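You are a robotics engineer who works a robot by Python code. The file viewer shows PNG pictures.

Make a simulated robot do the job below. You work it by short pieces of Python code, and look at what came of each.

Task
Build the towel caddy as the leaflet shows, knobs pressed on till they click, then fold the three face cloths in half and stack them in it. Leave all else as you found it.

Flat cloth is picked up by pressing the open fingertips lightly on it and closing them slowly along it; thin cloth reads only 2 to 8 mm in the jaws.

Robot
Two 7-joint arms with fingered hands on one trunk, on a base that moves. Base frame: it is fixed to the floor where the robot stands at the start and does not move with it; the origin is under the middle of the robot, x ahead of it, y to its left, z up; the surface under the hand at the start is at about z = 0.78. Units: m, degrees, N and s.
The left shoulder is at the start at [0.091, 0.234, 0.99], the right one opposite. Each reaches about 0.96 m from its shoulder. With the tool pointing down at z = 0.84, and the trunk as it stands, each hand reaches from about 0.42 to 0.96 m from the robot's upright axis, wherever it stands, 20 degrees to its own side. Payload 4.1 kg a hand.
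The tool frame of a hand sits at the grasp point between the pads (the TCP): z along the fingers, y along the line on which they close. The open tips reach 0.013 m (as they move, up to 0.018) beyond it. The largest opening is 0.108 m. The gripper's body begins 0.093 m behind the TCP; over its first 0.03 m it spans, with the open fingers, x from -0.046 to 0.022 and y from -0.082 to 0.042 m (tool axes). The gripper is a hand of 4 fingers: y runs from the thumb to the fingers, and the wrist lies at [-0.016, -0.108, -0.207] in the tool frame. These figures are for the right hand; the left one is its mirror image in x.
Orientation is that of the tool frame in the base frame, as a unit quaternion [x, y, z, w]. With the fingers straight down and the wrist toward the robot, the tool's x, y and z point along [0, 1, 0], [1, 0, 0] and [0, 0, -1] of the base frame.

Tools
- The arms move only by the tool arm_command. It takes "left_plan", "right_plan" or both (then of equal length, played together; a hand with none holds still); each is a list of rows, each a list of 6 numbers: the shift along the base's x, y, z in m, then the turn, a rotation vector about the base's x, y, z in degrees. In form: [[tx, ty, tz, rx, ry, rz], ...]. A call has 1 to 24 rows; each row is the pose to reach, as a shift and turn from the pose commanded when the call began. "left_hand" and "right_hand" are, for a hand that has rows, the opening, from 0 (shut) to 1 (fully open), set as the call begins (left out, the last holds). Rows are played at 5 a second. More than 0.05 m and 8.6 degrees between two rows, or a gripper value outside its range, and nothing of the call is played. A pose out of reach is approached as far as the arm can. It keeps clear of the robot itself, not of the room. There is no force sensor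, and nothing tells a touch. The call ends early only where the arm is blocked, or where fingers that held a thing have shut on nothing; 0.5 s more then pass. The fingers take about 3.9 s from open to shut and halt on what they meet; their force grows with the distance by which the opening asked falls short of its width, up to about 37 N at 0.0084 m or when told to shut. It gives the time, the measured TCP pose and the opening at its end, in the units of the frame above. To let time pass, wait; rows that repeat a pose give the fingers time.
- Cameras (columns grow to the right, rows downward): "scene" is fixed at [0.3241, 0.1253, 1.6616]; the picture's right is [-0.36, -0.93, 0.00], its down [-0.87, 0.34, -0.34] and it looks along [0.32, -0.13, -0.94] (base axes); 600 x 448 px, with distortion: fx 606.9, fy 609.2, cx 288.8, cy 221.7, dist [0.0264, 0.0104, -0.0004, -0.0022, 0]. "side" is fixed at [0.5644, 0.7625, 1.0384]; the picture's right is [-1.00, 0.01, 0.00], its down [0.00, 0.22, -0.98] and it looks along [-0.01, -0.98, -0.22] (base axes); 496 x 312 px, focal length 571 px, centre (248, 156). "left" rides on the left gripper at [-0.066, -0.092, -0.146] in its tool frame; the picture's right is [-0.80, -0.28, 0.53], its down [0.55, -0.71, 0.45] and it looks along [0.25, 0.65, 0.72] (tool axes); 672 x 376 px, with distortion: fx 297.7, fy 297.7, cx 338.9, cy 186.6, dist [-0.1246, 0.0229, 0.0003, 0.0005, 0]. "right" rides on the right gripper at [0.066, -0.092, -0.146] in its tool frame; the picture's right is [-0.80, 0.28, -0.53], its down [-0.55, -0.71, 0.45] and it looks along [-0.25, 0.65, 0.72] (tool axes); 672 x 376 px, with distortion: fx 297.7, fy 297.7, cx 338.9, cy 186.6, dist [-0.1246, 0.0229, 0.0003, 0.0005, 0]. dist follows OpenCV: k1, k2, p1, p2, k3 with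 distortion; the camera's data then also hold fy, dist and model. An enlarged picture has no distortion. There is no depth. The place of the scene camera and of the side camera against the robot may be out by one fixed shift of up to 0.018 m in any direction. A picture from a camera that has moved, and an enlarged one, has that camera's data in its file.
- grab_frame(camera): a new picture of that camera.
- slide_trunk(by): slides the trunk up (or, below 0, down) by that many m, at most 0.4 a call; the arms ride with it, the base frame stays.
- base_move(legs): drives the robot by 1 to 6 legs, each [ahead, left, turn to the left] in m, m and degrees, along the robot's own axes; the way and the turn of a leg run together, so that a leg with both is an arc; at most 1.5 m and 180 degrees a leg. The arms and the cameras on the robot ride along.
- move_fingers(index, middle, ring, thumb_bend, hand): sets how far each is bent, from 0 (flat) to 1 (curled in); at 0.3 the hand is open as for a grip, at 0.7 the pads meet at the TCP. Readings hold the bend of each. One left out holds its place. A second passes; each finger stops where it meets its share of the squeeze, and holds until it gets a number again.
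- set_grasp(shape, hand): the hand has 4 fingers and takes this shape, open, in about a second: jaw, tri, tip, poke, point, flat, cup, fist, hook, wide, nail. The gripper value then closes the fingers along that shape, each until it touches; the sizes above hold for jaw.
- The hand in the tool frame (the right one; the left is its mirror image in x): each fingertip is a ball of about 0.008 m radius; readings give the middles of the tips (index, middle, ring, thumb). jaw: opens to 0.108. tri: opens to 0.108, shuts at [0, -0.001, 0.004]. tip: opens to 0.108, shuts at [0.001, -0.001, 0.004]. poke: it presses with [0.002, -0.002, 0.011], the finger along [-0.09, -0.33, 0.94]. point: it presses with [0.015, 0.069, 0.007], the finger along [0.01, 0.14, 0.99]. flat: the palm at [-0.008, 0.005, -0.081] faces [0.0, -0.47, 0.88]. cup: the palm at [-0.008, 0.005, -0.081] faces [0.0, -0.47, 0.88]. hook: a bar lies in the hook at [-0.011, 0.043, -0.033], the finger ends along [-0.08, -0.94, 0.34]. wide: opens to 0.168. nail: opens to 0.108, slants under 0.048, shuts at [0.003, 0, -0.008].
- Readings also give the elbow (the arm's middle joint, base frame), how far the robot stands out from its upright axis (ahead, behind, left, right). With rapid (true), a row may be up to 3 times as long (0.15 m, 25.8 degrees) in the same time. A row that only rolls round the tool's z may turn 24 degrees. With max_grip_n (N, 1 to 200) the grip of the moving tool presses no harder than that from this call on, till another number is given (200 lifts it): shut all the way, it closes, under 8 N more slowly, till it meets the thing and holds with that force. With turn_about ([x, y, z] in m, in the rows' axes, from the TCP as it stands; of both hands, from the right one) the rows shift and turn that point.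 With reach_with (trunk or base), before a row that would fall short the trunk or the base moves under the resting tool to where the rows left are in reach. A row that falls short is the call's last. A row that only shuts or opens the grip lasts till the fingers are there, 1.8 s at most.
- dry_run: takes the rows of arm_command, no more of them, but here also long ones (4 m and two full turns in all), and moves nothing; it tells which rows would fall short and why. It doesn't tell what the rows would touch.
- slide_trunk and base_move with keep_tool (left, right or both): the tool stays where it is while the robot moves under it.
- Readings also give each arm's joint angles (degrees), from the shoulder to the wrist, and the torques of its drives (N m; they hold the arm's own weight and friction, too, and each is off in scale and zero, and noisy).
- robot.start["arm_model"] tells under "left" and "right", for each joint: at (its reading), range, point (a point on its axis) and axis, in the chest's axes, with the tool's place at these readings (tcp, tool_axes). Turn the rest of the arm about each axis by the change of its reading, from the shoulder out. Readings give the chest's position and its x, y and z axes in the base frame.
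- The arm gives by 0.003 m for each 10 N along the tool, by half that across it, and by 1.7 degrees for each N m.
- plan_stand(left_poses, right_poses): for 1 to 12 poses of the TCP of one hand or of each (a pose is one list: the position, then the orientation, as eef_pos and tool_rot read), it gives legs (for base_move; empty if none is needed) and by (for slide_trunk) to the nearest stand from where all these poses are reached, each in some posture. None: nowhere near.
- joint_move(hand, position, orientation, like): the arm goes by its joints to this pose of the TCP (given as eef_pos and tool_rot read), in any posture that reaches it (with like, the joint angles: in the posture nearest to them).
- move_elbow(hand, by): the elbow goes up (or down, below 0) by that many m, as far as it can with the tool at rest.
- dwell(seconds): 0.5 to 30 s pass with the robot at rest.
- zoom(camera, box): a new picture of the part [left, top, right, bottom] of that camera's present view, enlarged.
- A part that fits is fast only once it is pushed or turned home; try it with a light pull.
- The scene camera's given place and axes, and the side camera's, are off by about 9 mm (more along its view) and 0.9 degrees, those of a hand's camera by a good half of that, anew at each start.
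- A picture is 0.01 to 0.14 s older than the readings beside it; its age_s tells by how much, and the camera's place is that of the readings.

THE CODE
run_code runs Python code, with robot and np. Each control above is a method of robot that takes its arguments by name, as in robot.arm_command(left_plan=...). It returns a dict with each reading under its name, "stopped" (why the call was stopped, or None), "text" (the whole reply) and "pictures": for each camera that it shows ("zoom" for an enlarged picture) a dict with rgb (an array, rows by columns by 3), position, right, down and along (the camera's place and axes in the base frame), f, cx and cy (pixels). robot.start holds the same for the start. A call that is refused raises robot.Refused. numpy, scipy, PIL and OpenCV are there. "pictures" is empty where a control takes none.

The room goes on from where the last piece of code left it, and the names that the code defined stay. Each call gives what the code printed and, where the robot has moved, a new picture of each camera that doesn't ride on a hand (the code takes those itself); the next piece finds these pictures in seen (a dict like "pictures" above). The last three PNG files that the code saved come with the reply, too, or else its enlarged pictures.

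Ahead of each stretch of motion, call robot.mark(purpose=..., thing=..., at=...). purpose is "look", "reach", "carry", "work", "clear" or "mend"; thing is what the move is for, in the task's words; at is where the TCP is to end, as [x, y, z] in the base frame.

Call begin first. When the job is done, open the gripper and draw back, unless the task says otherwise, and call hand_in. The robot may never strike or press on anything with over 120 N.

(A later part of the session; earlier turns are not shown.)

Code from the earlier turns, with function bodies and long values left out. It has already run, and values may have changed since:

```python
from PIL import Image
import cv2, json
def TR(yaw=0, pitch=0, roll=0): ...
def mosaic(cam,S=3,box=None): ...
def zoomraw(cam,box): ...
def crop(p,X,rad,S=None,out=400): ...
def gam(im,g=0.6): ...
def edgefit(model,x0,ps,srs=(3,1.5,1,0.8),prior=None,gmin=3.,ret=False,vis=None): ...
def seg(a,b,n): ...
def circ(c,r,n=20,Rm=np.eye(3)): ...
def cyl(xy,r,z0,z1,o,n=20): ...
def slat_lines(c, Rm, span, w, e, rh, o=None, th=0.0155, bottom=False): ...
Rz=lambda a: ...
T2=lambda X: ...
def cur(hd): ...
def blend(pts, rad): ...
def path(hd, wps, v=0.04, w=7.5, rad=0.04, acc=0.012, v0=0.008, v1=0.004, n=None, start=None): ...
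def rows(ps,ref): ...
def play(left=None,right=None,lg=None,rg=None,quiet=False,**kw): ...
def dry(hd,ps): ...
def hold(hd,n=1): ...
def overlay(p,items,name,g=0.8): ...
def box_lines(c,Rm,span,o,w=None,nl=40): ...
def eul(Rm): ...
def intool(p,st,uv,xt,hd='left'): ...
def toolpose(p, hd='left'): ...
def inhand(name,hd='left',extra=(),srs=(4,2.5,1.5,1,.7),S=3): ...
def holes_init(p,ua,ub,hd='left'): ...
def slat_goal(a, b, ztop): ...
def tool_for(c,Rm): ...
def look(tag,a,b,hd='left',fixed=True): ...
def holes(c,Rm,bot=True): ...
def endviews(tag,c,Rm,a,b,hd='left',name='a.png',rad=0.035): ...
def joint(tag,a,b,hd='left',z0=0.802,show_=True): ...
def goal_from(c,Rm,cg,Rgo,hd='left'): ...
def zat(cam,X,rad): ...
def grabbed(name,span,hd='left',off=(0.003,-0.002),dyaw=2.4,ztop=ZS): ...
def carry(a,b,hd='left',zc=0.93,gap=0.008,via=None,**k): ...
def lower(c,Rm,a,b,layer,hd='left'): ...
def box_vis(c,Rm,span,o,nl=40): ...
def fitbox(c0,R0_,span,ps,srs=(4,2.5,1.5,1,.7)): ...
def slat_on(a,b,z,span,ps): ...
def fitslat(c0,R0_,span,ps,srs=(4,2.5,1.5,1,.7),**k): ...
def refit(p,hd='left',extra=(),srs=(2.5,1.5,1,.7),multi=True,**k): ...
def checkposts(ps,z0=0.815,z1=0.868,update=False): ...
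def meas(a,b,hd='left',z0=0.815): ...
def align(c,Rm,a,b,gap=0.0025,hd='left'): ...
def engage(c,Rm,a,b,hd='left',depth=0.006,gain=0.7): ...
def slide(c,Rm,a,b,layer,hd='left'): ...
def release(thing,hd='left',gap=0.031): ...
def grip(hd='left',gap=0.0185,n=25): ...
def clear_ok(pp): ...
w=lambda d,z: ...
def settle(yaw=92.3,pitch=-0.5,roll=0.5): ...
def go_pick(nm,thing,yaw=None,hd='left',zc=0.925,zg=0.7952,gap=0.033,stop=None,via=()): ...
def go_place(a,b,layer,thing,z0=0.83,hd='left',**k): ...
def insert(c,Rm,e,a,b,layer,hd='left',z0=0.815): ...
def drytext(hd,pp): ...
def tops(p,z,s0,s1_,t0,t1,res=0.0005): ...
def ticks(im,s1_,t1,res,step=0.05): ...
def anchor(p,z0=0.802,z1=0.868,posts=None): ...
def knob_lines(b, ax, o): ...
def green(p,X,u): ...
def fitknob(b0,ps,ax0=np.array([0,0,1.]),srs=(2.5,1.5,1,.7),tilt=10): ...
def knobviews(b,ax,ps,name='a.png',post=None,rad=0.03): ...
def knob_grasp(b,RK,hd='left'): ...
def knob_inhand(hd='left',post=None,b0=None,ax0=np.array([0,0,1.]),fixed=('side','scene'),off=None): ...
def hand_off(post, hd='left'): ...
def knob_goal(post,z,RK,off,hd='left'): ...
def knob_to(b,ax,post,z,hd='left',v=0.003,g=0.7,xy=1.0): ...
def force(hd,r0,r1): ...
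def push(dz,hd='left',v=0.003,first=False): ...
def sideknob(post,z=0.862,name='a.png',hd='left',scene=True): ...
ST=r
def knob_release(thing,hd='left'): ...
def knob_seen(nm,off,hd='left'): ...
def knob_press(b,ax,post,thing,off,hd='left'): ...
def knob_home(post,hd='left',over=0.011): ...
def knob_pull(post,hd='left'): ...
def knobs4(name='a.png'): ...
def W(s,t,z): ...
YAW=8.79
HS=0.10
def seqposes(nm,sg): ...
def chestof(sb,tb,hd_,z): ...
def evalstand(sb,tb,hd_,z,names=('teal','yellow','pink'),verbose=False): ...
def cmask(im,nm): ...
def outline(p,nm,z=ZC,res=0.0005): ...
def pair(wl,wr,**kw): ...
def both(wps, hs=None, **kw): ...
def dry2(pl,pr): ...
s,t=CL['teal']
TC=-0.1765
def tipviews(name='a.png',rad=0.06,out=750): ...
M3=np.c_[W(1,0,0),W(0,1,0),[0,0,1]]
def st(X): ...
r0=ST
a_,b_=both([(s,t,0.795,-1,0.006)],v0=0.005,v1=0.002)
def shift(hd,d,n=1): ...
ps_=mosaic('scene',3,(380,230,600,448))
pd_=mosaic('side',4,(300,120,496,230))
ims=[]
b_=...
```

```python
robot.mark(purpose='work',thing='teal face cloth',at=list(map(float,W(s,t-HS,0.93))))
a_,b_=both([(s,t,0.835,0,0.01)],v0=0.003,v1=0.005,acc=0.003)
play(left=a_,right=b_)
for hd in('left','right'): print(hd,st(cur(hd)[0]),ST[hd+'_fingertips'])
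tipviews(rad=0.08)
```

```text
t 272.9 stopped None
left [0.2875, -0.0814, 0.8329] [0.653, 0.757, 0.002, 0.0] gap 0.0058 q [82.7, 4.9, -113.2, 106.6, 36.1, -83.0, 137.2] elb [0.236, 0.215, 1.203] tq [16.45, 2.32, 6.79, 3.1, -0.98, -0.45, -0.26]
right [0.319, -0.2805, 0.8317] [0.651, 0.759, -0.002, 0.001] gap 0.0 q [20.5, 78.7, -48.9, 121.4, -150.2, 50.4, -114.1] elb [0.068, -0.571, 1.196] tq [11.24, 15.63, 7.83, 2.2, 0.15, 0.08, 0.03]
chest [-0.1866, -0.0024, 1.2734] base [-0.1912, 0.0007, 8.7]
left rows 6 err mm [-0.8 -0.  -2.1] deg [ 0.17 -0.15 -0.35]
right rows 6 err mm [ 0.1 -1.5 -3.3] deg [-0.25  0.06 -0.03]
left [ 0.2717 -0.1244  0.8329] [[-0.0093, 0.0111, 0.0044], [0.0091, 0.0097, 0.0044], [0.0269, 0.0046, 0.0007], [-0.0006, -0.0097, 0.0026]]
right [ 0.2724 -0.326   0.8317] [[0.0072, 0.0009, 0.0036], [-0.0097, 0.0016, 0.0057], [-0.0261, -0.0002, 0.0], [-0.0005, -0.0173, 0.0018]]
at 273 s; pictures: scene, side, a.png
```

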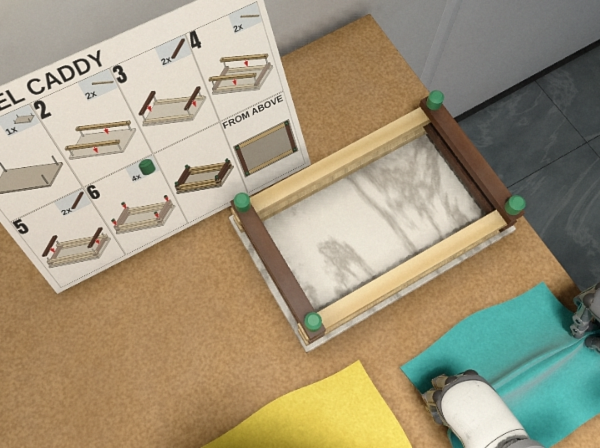

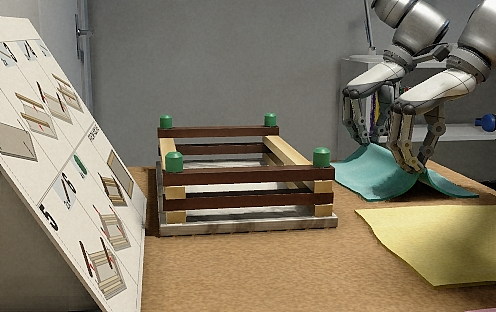

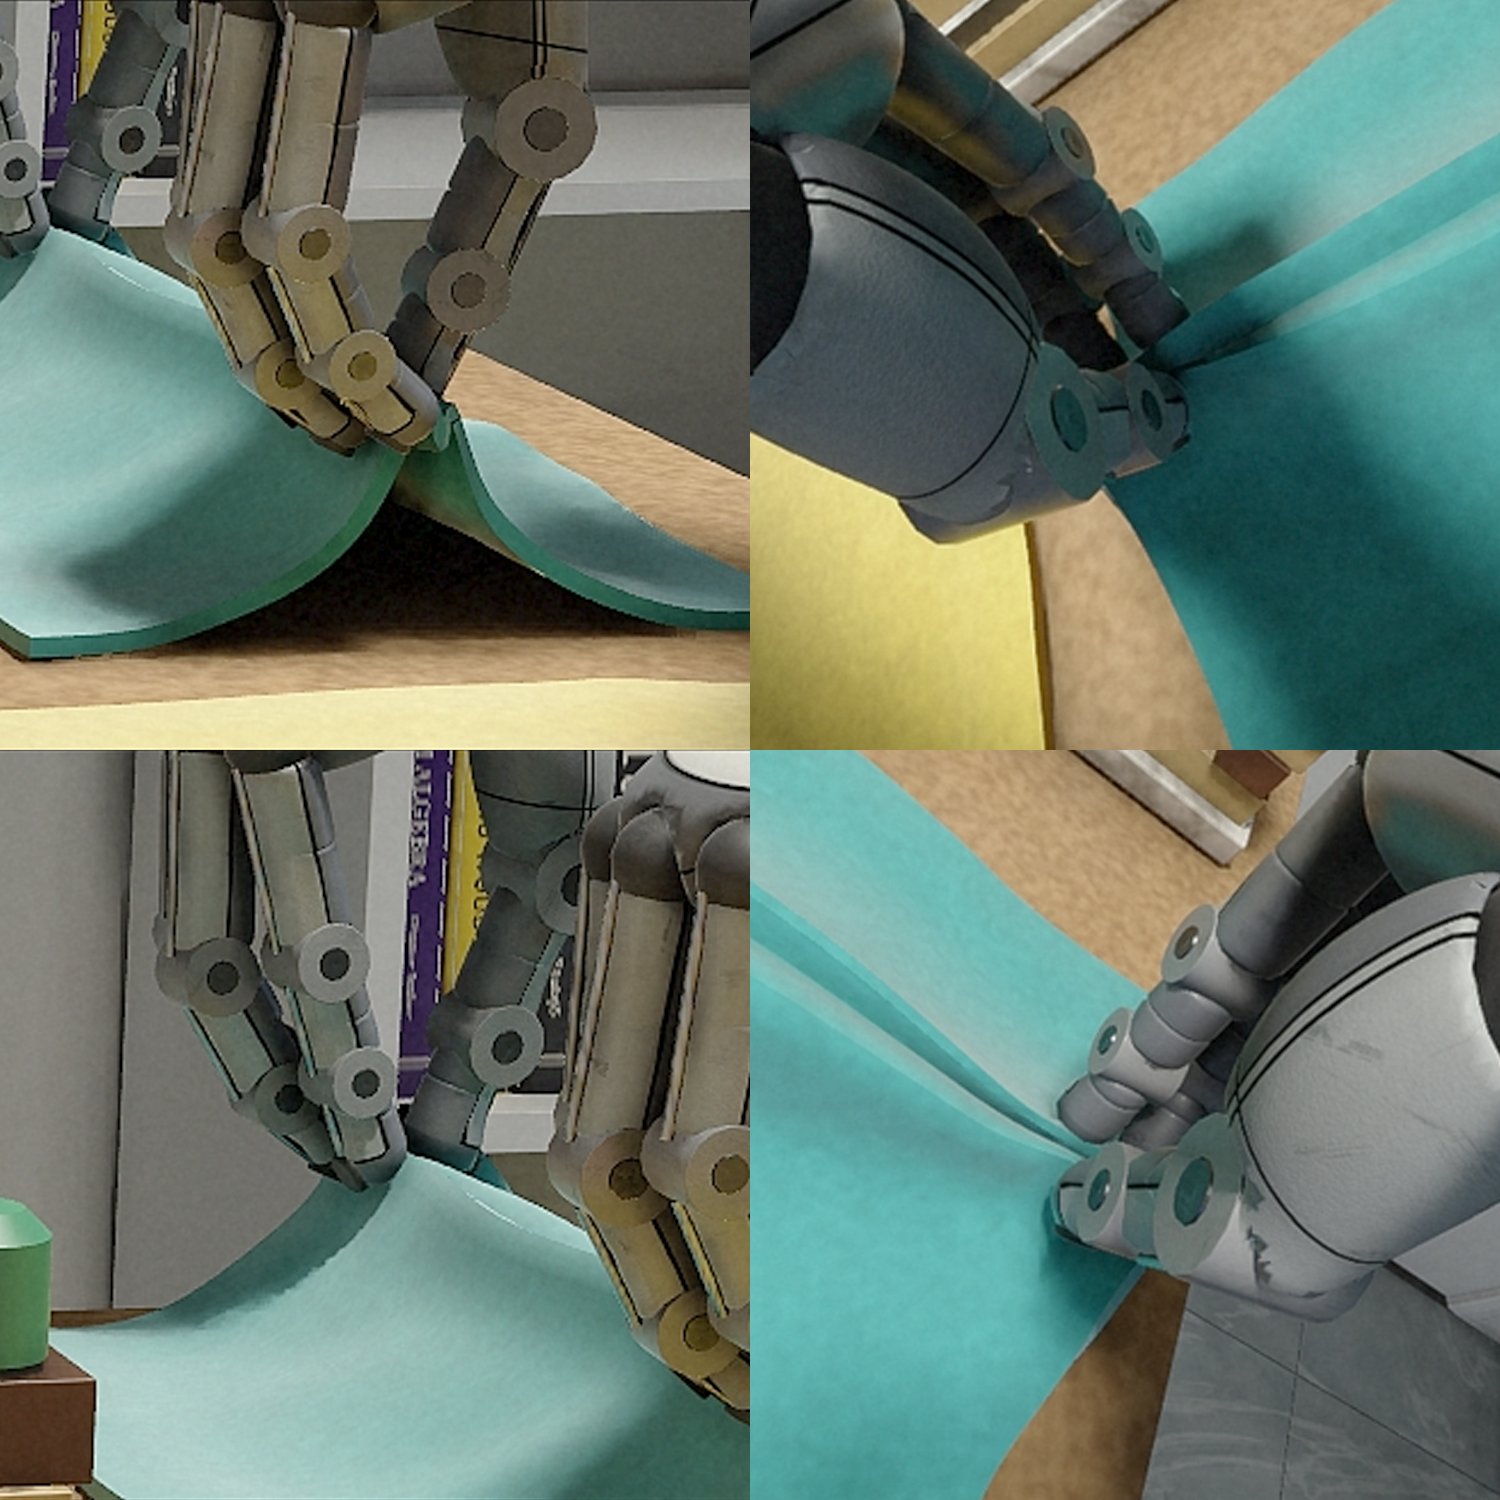

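```python
DY={'left':0.0,'right':-0.008}
def both(wps,hs=None,**kw):
    hs=hs or HS
    f=lambda hd,sg:[(W(w[0],w[1]+sg*hs,w[2])-TR(YAW,w[3])@[0,DY[hd],0],TR(YAW,w[3]),*w[4:]) for w in wps]
    return pair(f('left',1),f('right',-1),**kw)
robot.mark(purpose='carry',thing='teal face cloth',at=list(map(float,W(0.53,TC-HS,0.84))))
a_,b_=both([(0.27,t,0.93,0,0.018),(0.36,TC,0.975,0,0.022)],v0=0.006,v1=0.004,acc=0.004,rad=0.03)
print(dry2(a_,b_)[:60])
play(left=a_,right=b_)
for hd in('left','right'): print(hd,st(cur(hd)[0]),ST[hd+'_fingertips'])
def sideview(c,rad=0.13,name='a.png',out=1100):
    q=crop(zat('side',c,rad),c,rad,out=out);q['rgb']=gam(q['rgb'],.75);Image.fromarray(q['rgb']).save(name);return q
q=sideview(W(0.37,TC,0.91))
```

```text
every row is in reach
left fingertips at the last pose, as n
t 276.2 stopped None
left [0.3675, -0.0207, 0.9745] [0.651, 0.759, -0.003, 0.001] gap 0.0036 q [94.2, 22.1, -102.0, 115.5, 47.5, -79.6, 124.5] elb [0.243, 0.299, 1.312] tq [18.98, 3.56, 7.86, 1.43, -1.48, -0.38, -0.13]
right [0.4057, -0.2173, 0.9744] [0.651, 0.759, 0.001, -0.001] gap 0.0 q [41.6, 76.6, -44.7, 118.2, -127.8, 65.1, -124.4] elb [0.14, -0.54, 1.229] tq [15.22, 13.88, 9.66, 0.87, 0.13, -0.3, 0.12]
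chest [-0.1856, -0.0016, 1.2679] base [-0.1912, 0.0007, 8.7]
left rows 14 err mm [ 0.  -0.1 -0.5] deg [-0.34  0.14 -0.03]
right rows 14 err mm [-0.2 -0.3 -0.6] deg [ 0.16  0.01 -0.03]
left [ 0.36   -0.0766  0.9745] [[-0.0086, 0.011, 0.0045], [0.0083, 0.0094, 0.0054], [0.0268, 0.0043, 0.0002], [-0.0007, -0.009, 0.0033]]
right [ 0.3677 -0.2767  0.9744] [[0.0072, 0.0009, 0.0036], [-0.0097, 0.0016, 0.0057], [-0.0261, -0.0002, 0.0], [-0.0005, -0.0173, 0.0018]]
at 276 s; pictures: scene, side, a.png
```

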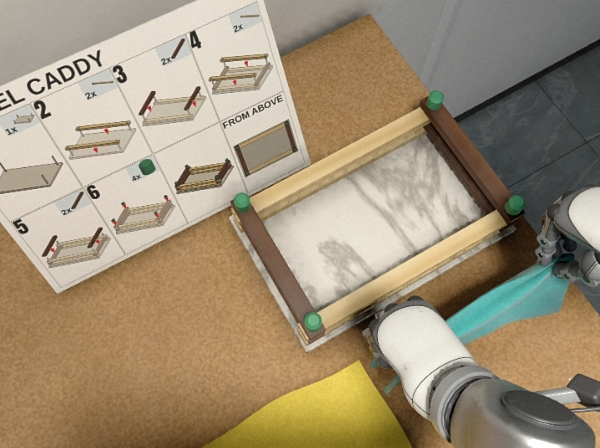

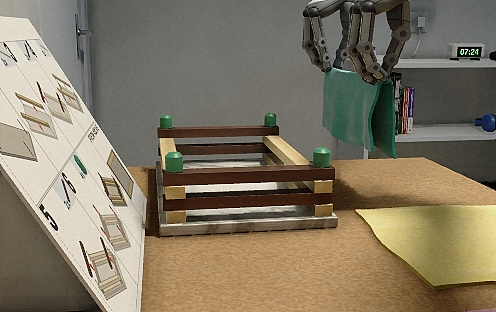

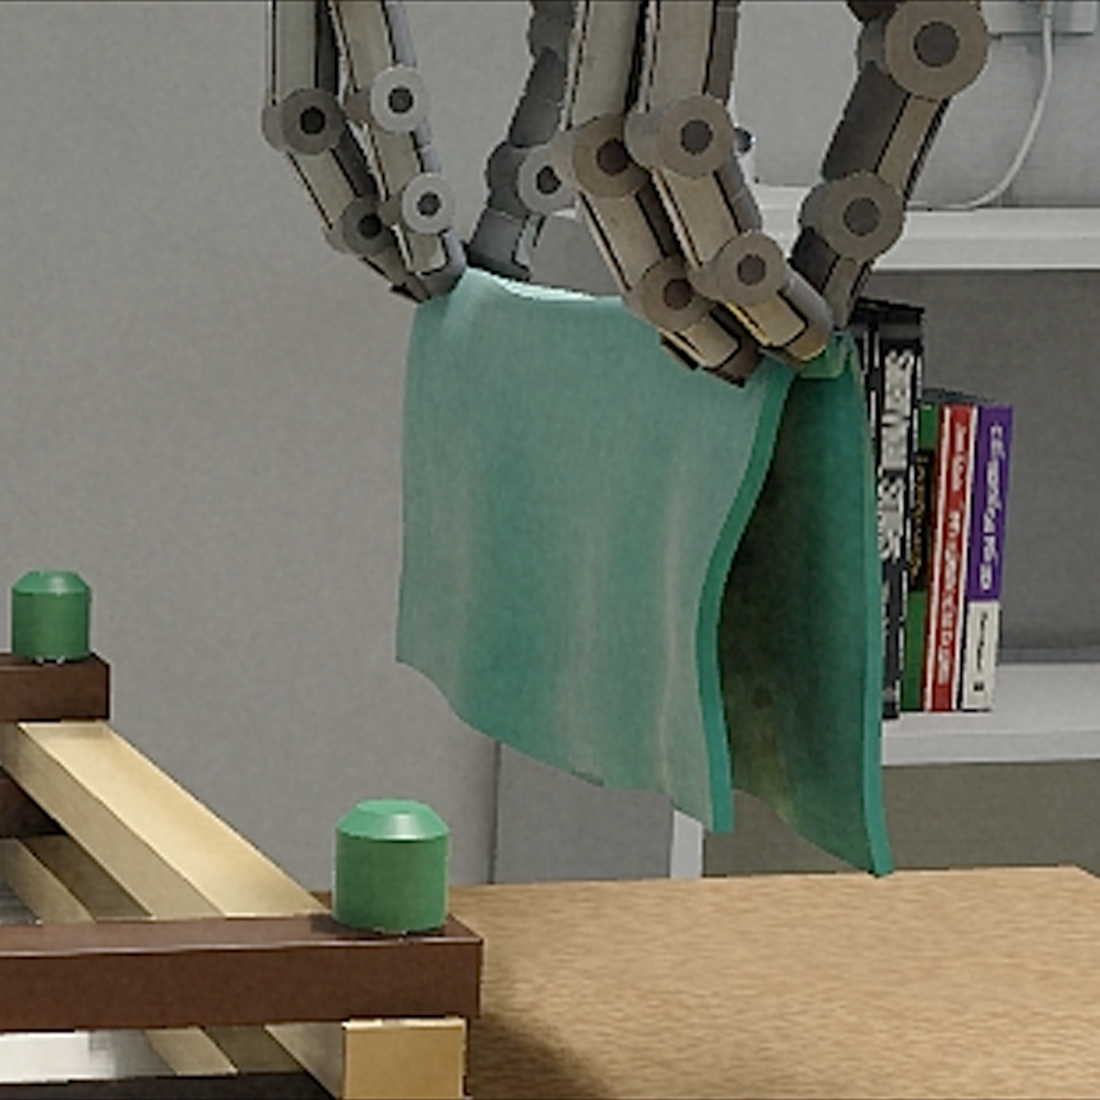

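```python
wps=[(0.52,TC,0.985,-5,0.03),(0.682,TC,0.978,-10,0.022),(0.672,TC,0.93,-10,0.012),(0.625,TC,0.90,-14,0.012),(0.585,TC,0.885,-18,0.012)]
a_,b_=both(wps,v0=0.005,v1=0.004,acc=0.004,rad=0.025)
tx=dry2(a_,b_);print(len(a_),tx[:400])
if tx.startswith('every'):
    play(left=a_,right=b_)
    for hd in('left','right'): print(hd,st(cur(hd)[0]),ST[hd+'_fingertips'])
    q=sideview(W(0.58,TC,0.86))
    q=crop(zat('scene',W(0.56,TC,0.83),0.2),W(0.56,TC,0.83),0.2,out=1100);Image.fromarray(q['rgb']).save('b.png')
```

```text
29 every row is in reach
left fingertips at the last pose, as now bent (base frame): [[0.603, 0.008, 0.885], [0.599, 0.025, 0.882], [0.59, 0.041, 0.886], [0.583, 0.012, 0.879]]
right fingertips at the last pose, as now bent (base frame): [[0.629, -0.175, 0.884], [0.633, -0.192, 0.883], [0.632, -0.209, 0.888], [0.613, -0.185, 0.879]]
t 286.7 stopped None
left [0.5905, 0.0134, 0.885] [0.642, 0.751, 0.117, 0.099] gap 0.0018 q [81.8, 10.5, -110.2, 67.5, 26.6, -57.5, 115.7] elb [0.238, 0.251, 1.203] tq [21.96, 3.78, 6.65, -1.78, -1.15, -0.19, -0.12]
right [0.6275, -0.1828, 0.8869] [0.642, 0.75, 0.118, 0.104] gap 0.0 q [44.7, 52.1, -46.1, 78.6, -149.4, 40.5, -133.8] elb [0.212, -0.436, 1.127] tq [21.42, 12.58, 9.64, 3.07, 0.38, -0.62, 0.13]
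chest [-0.1846, -0.0013, 1.2683] base [-0.1912, 0.0007, 8.7]
left rows 29 err mm [ 0.7 -0.4 -0. ] deg [0.03 0.37 0.17]
right rows 29 err mm [-0.4 -0.1 -0.6] deg [-0.24 -0.14  0.04]
left [ 0.5856 -0.077   0.885 ] [[-0.0085, 0.0123, 0.0038], [0.0093, 0.0097, 0.0057], [0.0274, 0.0031, 0.0011], [-0.001, -0.0076, 0.0033]]
right [ 0.5922 -0.2765  0.8869] [[0.0072, 0.0024, 0.0041], [-0.0102, 0.002, 0.006], [-0.0261, -0.0002, 0.0], [-0.0001, -0.016, 0.0029]]
at 287 s; pictures: scene, side, a.png, b.png
```

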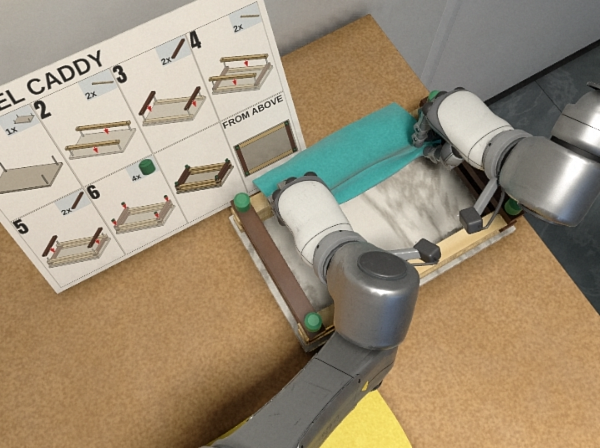

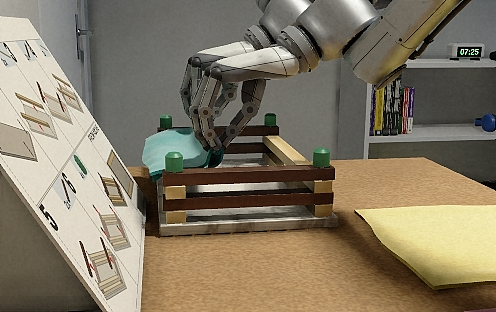

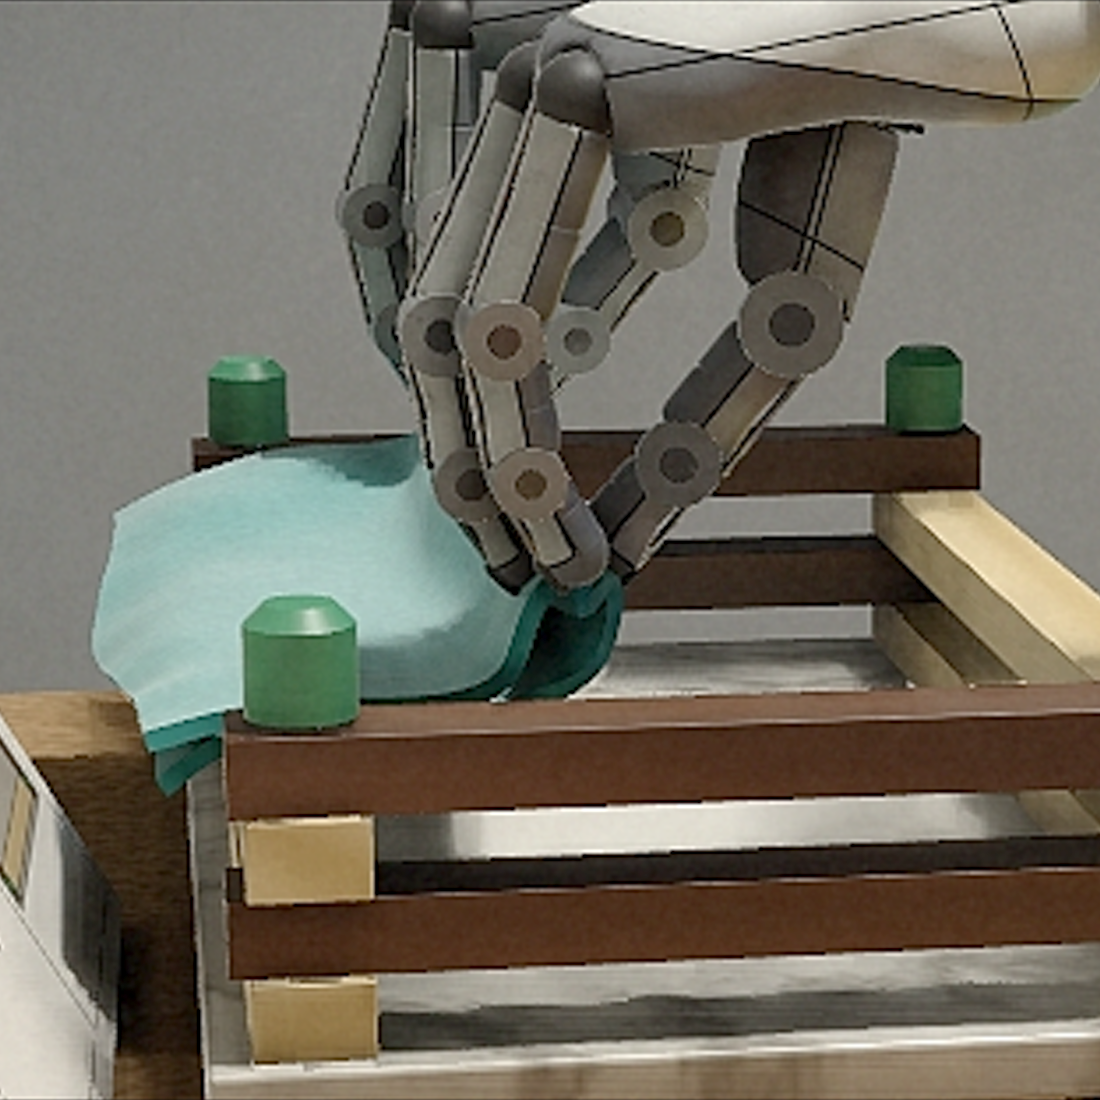

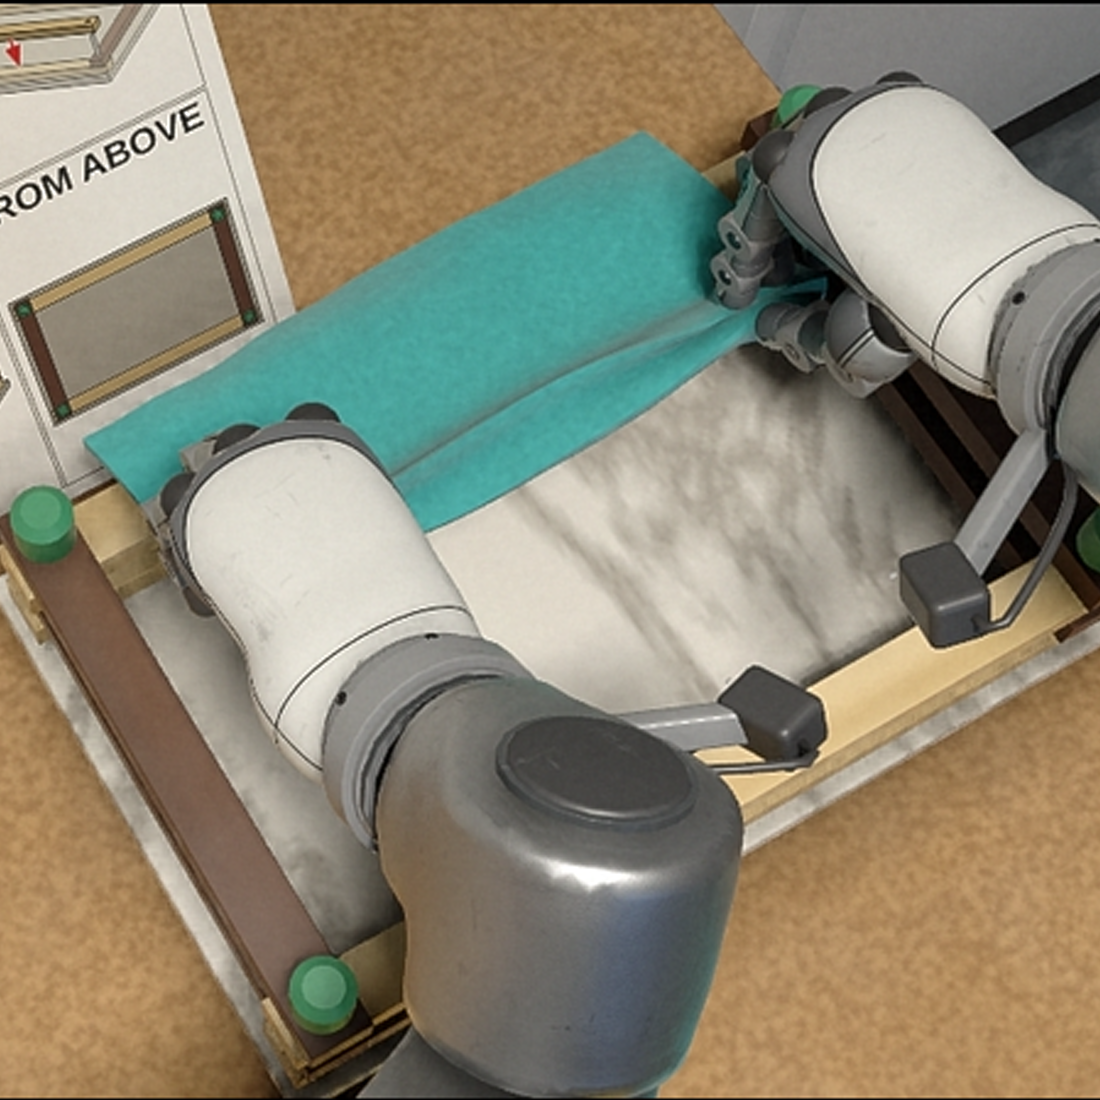

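```python
wps=[(0.535,TC,0.868,-18,0.012),(0.515,TC,0.853,-16,0.01),(0.516,TC,0.825,-15,0.008)]
a_,b_=both(wps,v0=0.005,v1=0.003,acc=0.004,rad=0.015)
play(left=a_,right=b_)
for hd in('left','right'): print(hd,st(cur(hd)[0]),ST[hd+'_fingertips'])
def caddyviews(z=0.82):
    c=W(0.555,TC,z);ims=[]
    for cam,rad in(('side',0.115),('scene',0.19)):
        q=crop(zat(cam,c,rad),c,rad,out=850);ims.append(gam(q['rgb'],.7))
    row=[cv2.resize(gam(zoomraw(h_,(0,0,672,376))['rgb'],.75),(850,476)) for h_ in('left','right')]
    Image.fromarray(np.vstack([np.hstack(ims),np.hstack(row)])).save('a.png')
caddyviews()
```

```text
t 289.6 stopped None
left [0.5204, 0.0035, 0.8247] [0.644, 0.753, 0.102, 0.087] gap 0.0016 q [77.1, 10.6, -112.3, 75.5, 21.6, -63.9, 122.0] elb [0.229, 0.261, 1.17] tq [19.99, 2.3, 6.47, -0.59, -1.17, -0.19, -0.1]
right [0.5598, -0.1928, 0.8284] [0.644, 0.753, 0.1, 0.085] gap 0.0 q [35.8, 53.5, -44.8, 87.1, -155.2, 42.5, -128.7] elb [0.173, -0.46, 1.096] tq [18.45, 11.94, 8.49, 3.14, 0.3, -0.27, 0.13]
chest [-0.1857, -0.0014, 1.2669] base [-0.1912, 0.0007, 8.7]
left rows 12 err mm [-1.2  0.2 -0.3] deg [ 0.08 -0.4   0.14]
right rows 12 err mm [-0.   0.4  1.3] deg [ 0.06 -0.08  0.14]
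left [ 0.5148 -0.0761  0.8247] [[-0.0078, 0.0108, 0.0042], [0.0093, 0.0097, 0.0057], [0.0274, 0.0031, 0.0011], [-0.001, -0.0076, 0.0033]]
right [ 0.5238 -0.2761  0.8284] [[0.0072, 0.0024, 0.0041], [-0.0102, 0.002, 0.006], [-0.0261, -0.0002, 0.0], [-0.0001, -0.016, 0.0029]]
at 290 s; pictures: scene, side, a.png
```

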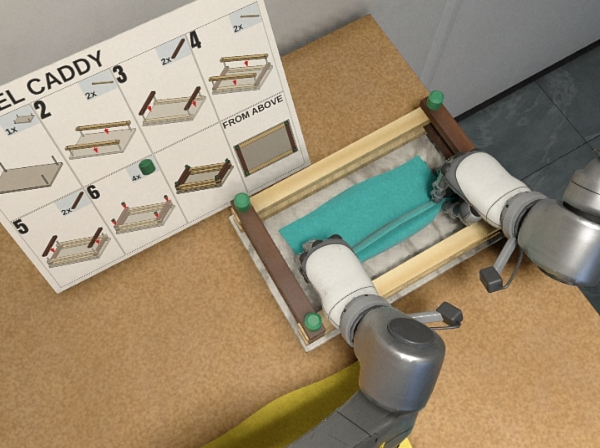

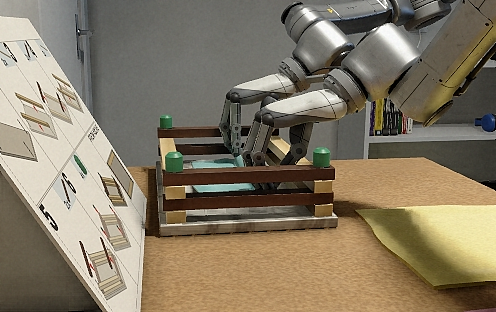

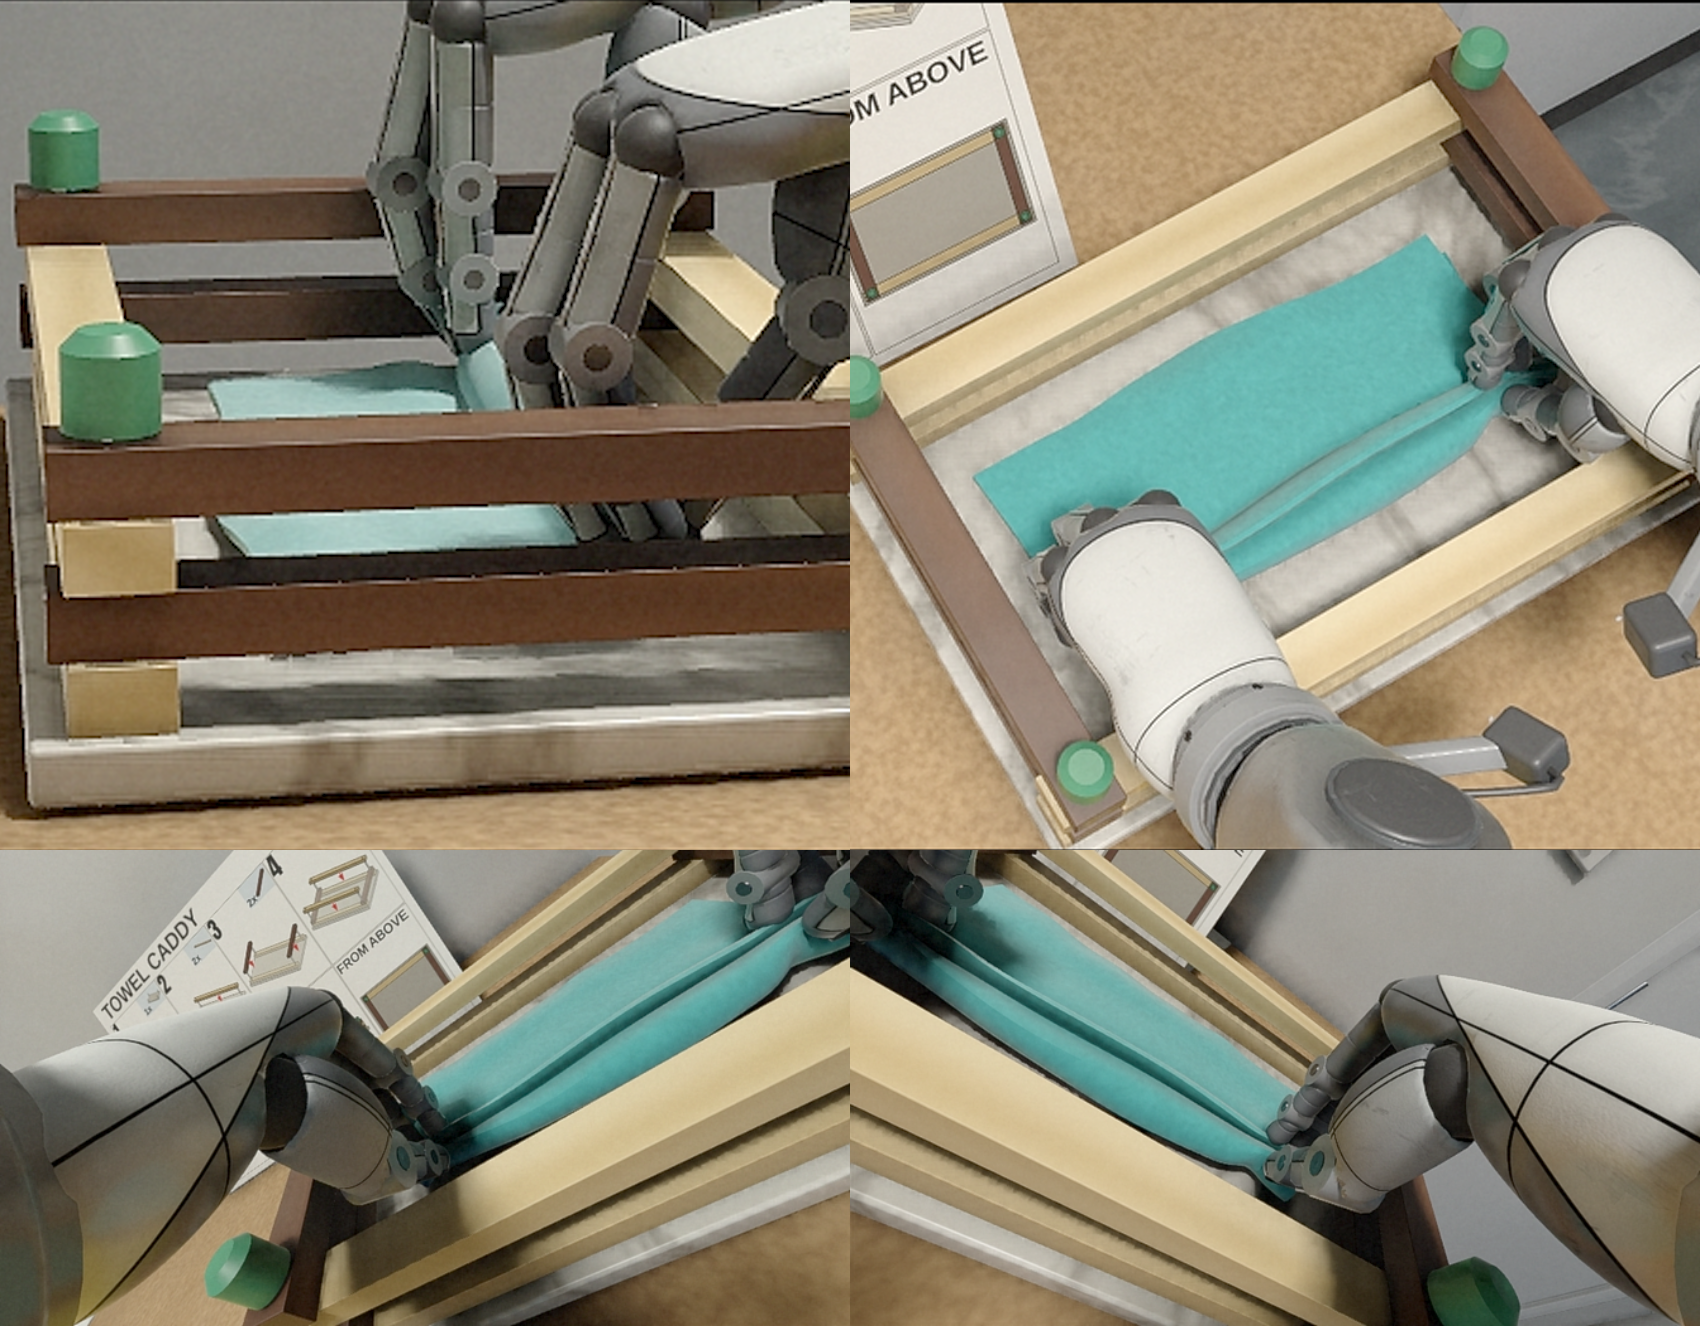

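```python
robot.mark(purpose='clear',thing='teal face cloth',at=list(map(float,W(0.51,TC-HS,0.90))))
play(left=hold('left',4),right=hold('right',4),lg=0.03/0.108,rg=0.03/0.108)
print(ST['left_fingertips'],ST['right_fingertips'])
caddyviews()
```

```text
t 291.3 stopped None
left [0.5236, 0.0048, 0.8257] [0.643, 0.754, 0.101, 0.085] gap 0.0289 q [77.3, 10.6, -112.2, 75.3, 22.0, -63.9, 121.8] elb [0.23, 0.261, 1.171] tq [18.4, 0.44, 6.26, 3.94, -0.64, 0.51, -0.31]
right [0.5604, -0.1928, 0.8274] [0.644, 0.753, 0.1, 0.085] gap 0.0333 q [35.7, 53.5, -44.8, 87.3, -155.3, 42.6, -128.6] elb [0.173, -0.46, 1.096] tq [19.27, 12.62, 9.47, 4.28, 0.35, -0.61, 0.14]
chest [-0.184, -0.0014, 1.2668] base [-0.1912, 0.0007, 8.7]
left rows 4 err mm [3.2 1.3 1. ] deg [0.04 0.24 0.17]
right rows 4 err mm [ 0.6  0.  -1. ] deg [0. 0. 0.]
[[-0.0077, 0.023, 0.004], [0.0102, 0.0227, 0.0045], [0.0263, 0.0224, -0.0007], [0.0013, -0.0225, 0.003]] [[0.0083, 0.0229, 0.0038], [-0.009, 0.0225, 0.0038], [-0.0279, 0.0225, -0.0003], [-0.0008, -0.0234, 0.0028]]
at 291 s; pictures: scene, side, a.png
```

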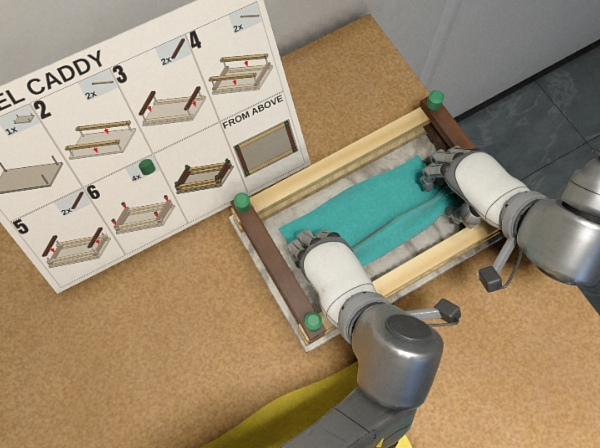

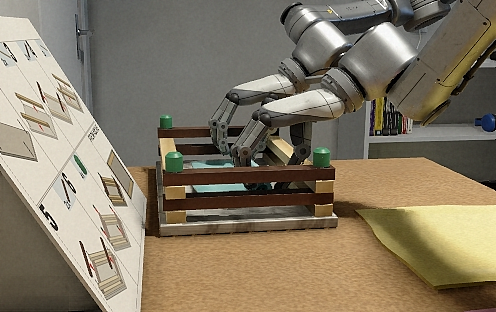

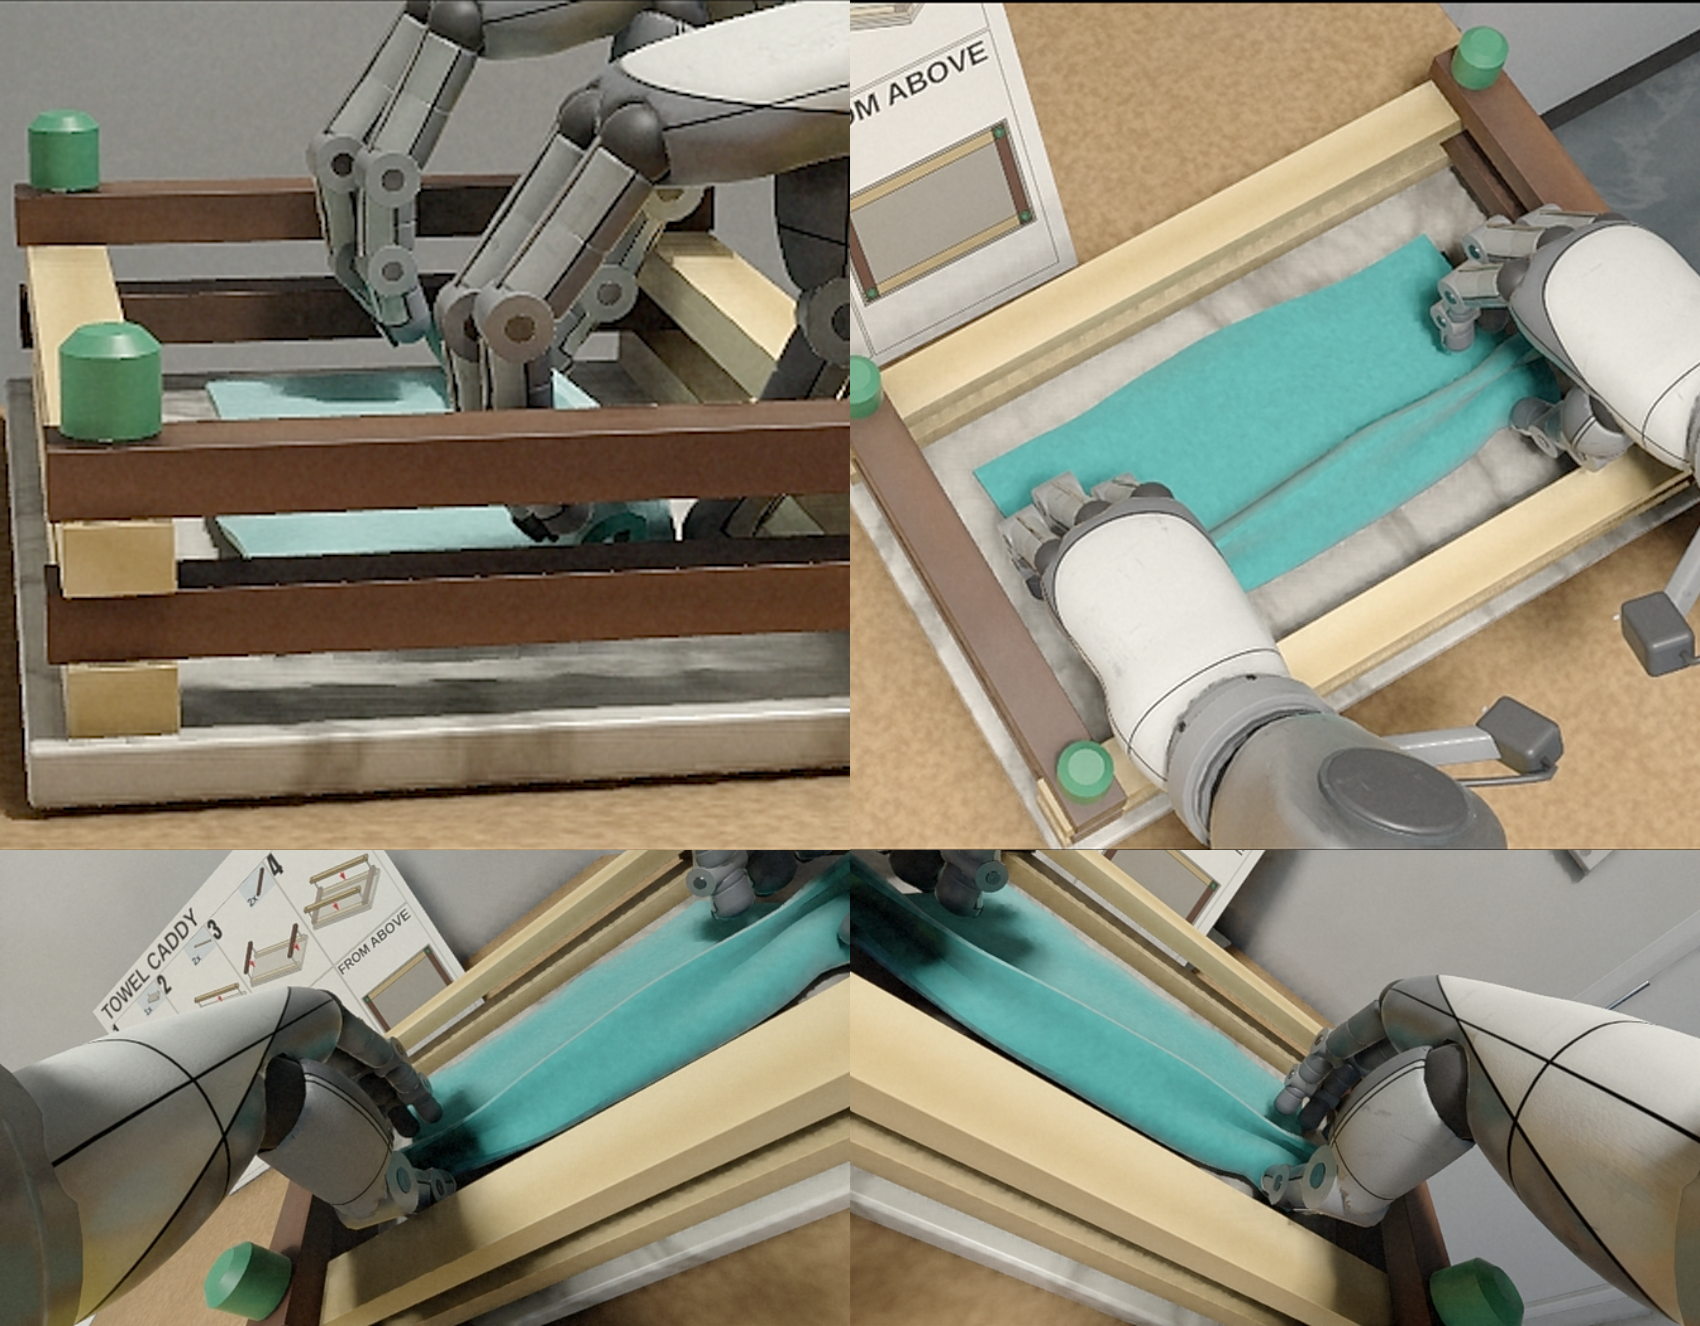

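```python
DY={'left':0.0,'right':0.0}
a_=path('left',[(W(0.521,TC+HS,0.85),TR(YAW,-13),0.01),(W(0.50,TC+HS,0.905),TR(YAW,-8),0.02)],v0=0.004,rad=0.015,n=7)
b_=path('right',[(W(0.524,TC-HS,0.85),TR(YAW,-13),0.01),(W(0.50,TC-HS,0.905),TR(YAW,-8),0.02)],v0=0.004,rad=0.015,n=7)
play(left=a_,right=b_)
caddyviews()
```

```text
t 293.2 stopped None
left [0.5037, 0.0001, 0.9042] [0.651, 0.755, 0.054, 0.049] gap 0.0311 q [85.7, 16.8, -106.9, 88.4, 34.7, -66.4, 115.9] elb [0.243, 0.283, 1.241] tq [21.19, 2.93, 7.98, 0.41, -1.32, -0.08, -0.1]
right [0.536, -0.1965, 0.9056] [0.65, 0.757, 0.052, 0.045] gap 0.0333 q [41.4, 60.5, -44.6, 94.6, -139.8, 54.0, -133.5] elb [0.183, -0.482, 1.15] tq [19.83, 12.2, 9.92, 2.85, 0.48, -0.57, 0.14]
chest [-0.185, -0.0014, 1.2679] base [-0.1912, 0.0007, 8.7]
left rows 7 err mm [-2.1 -0.7 -0.8] deg [-0.15 -0.39 -0.34]
right rows 7 err mm [-0.4  0.3  0.6] deg [-0.05  0.11 -0.09]
at 293 s; pictures: scene, side, a.png
```

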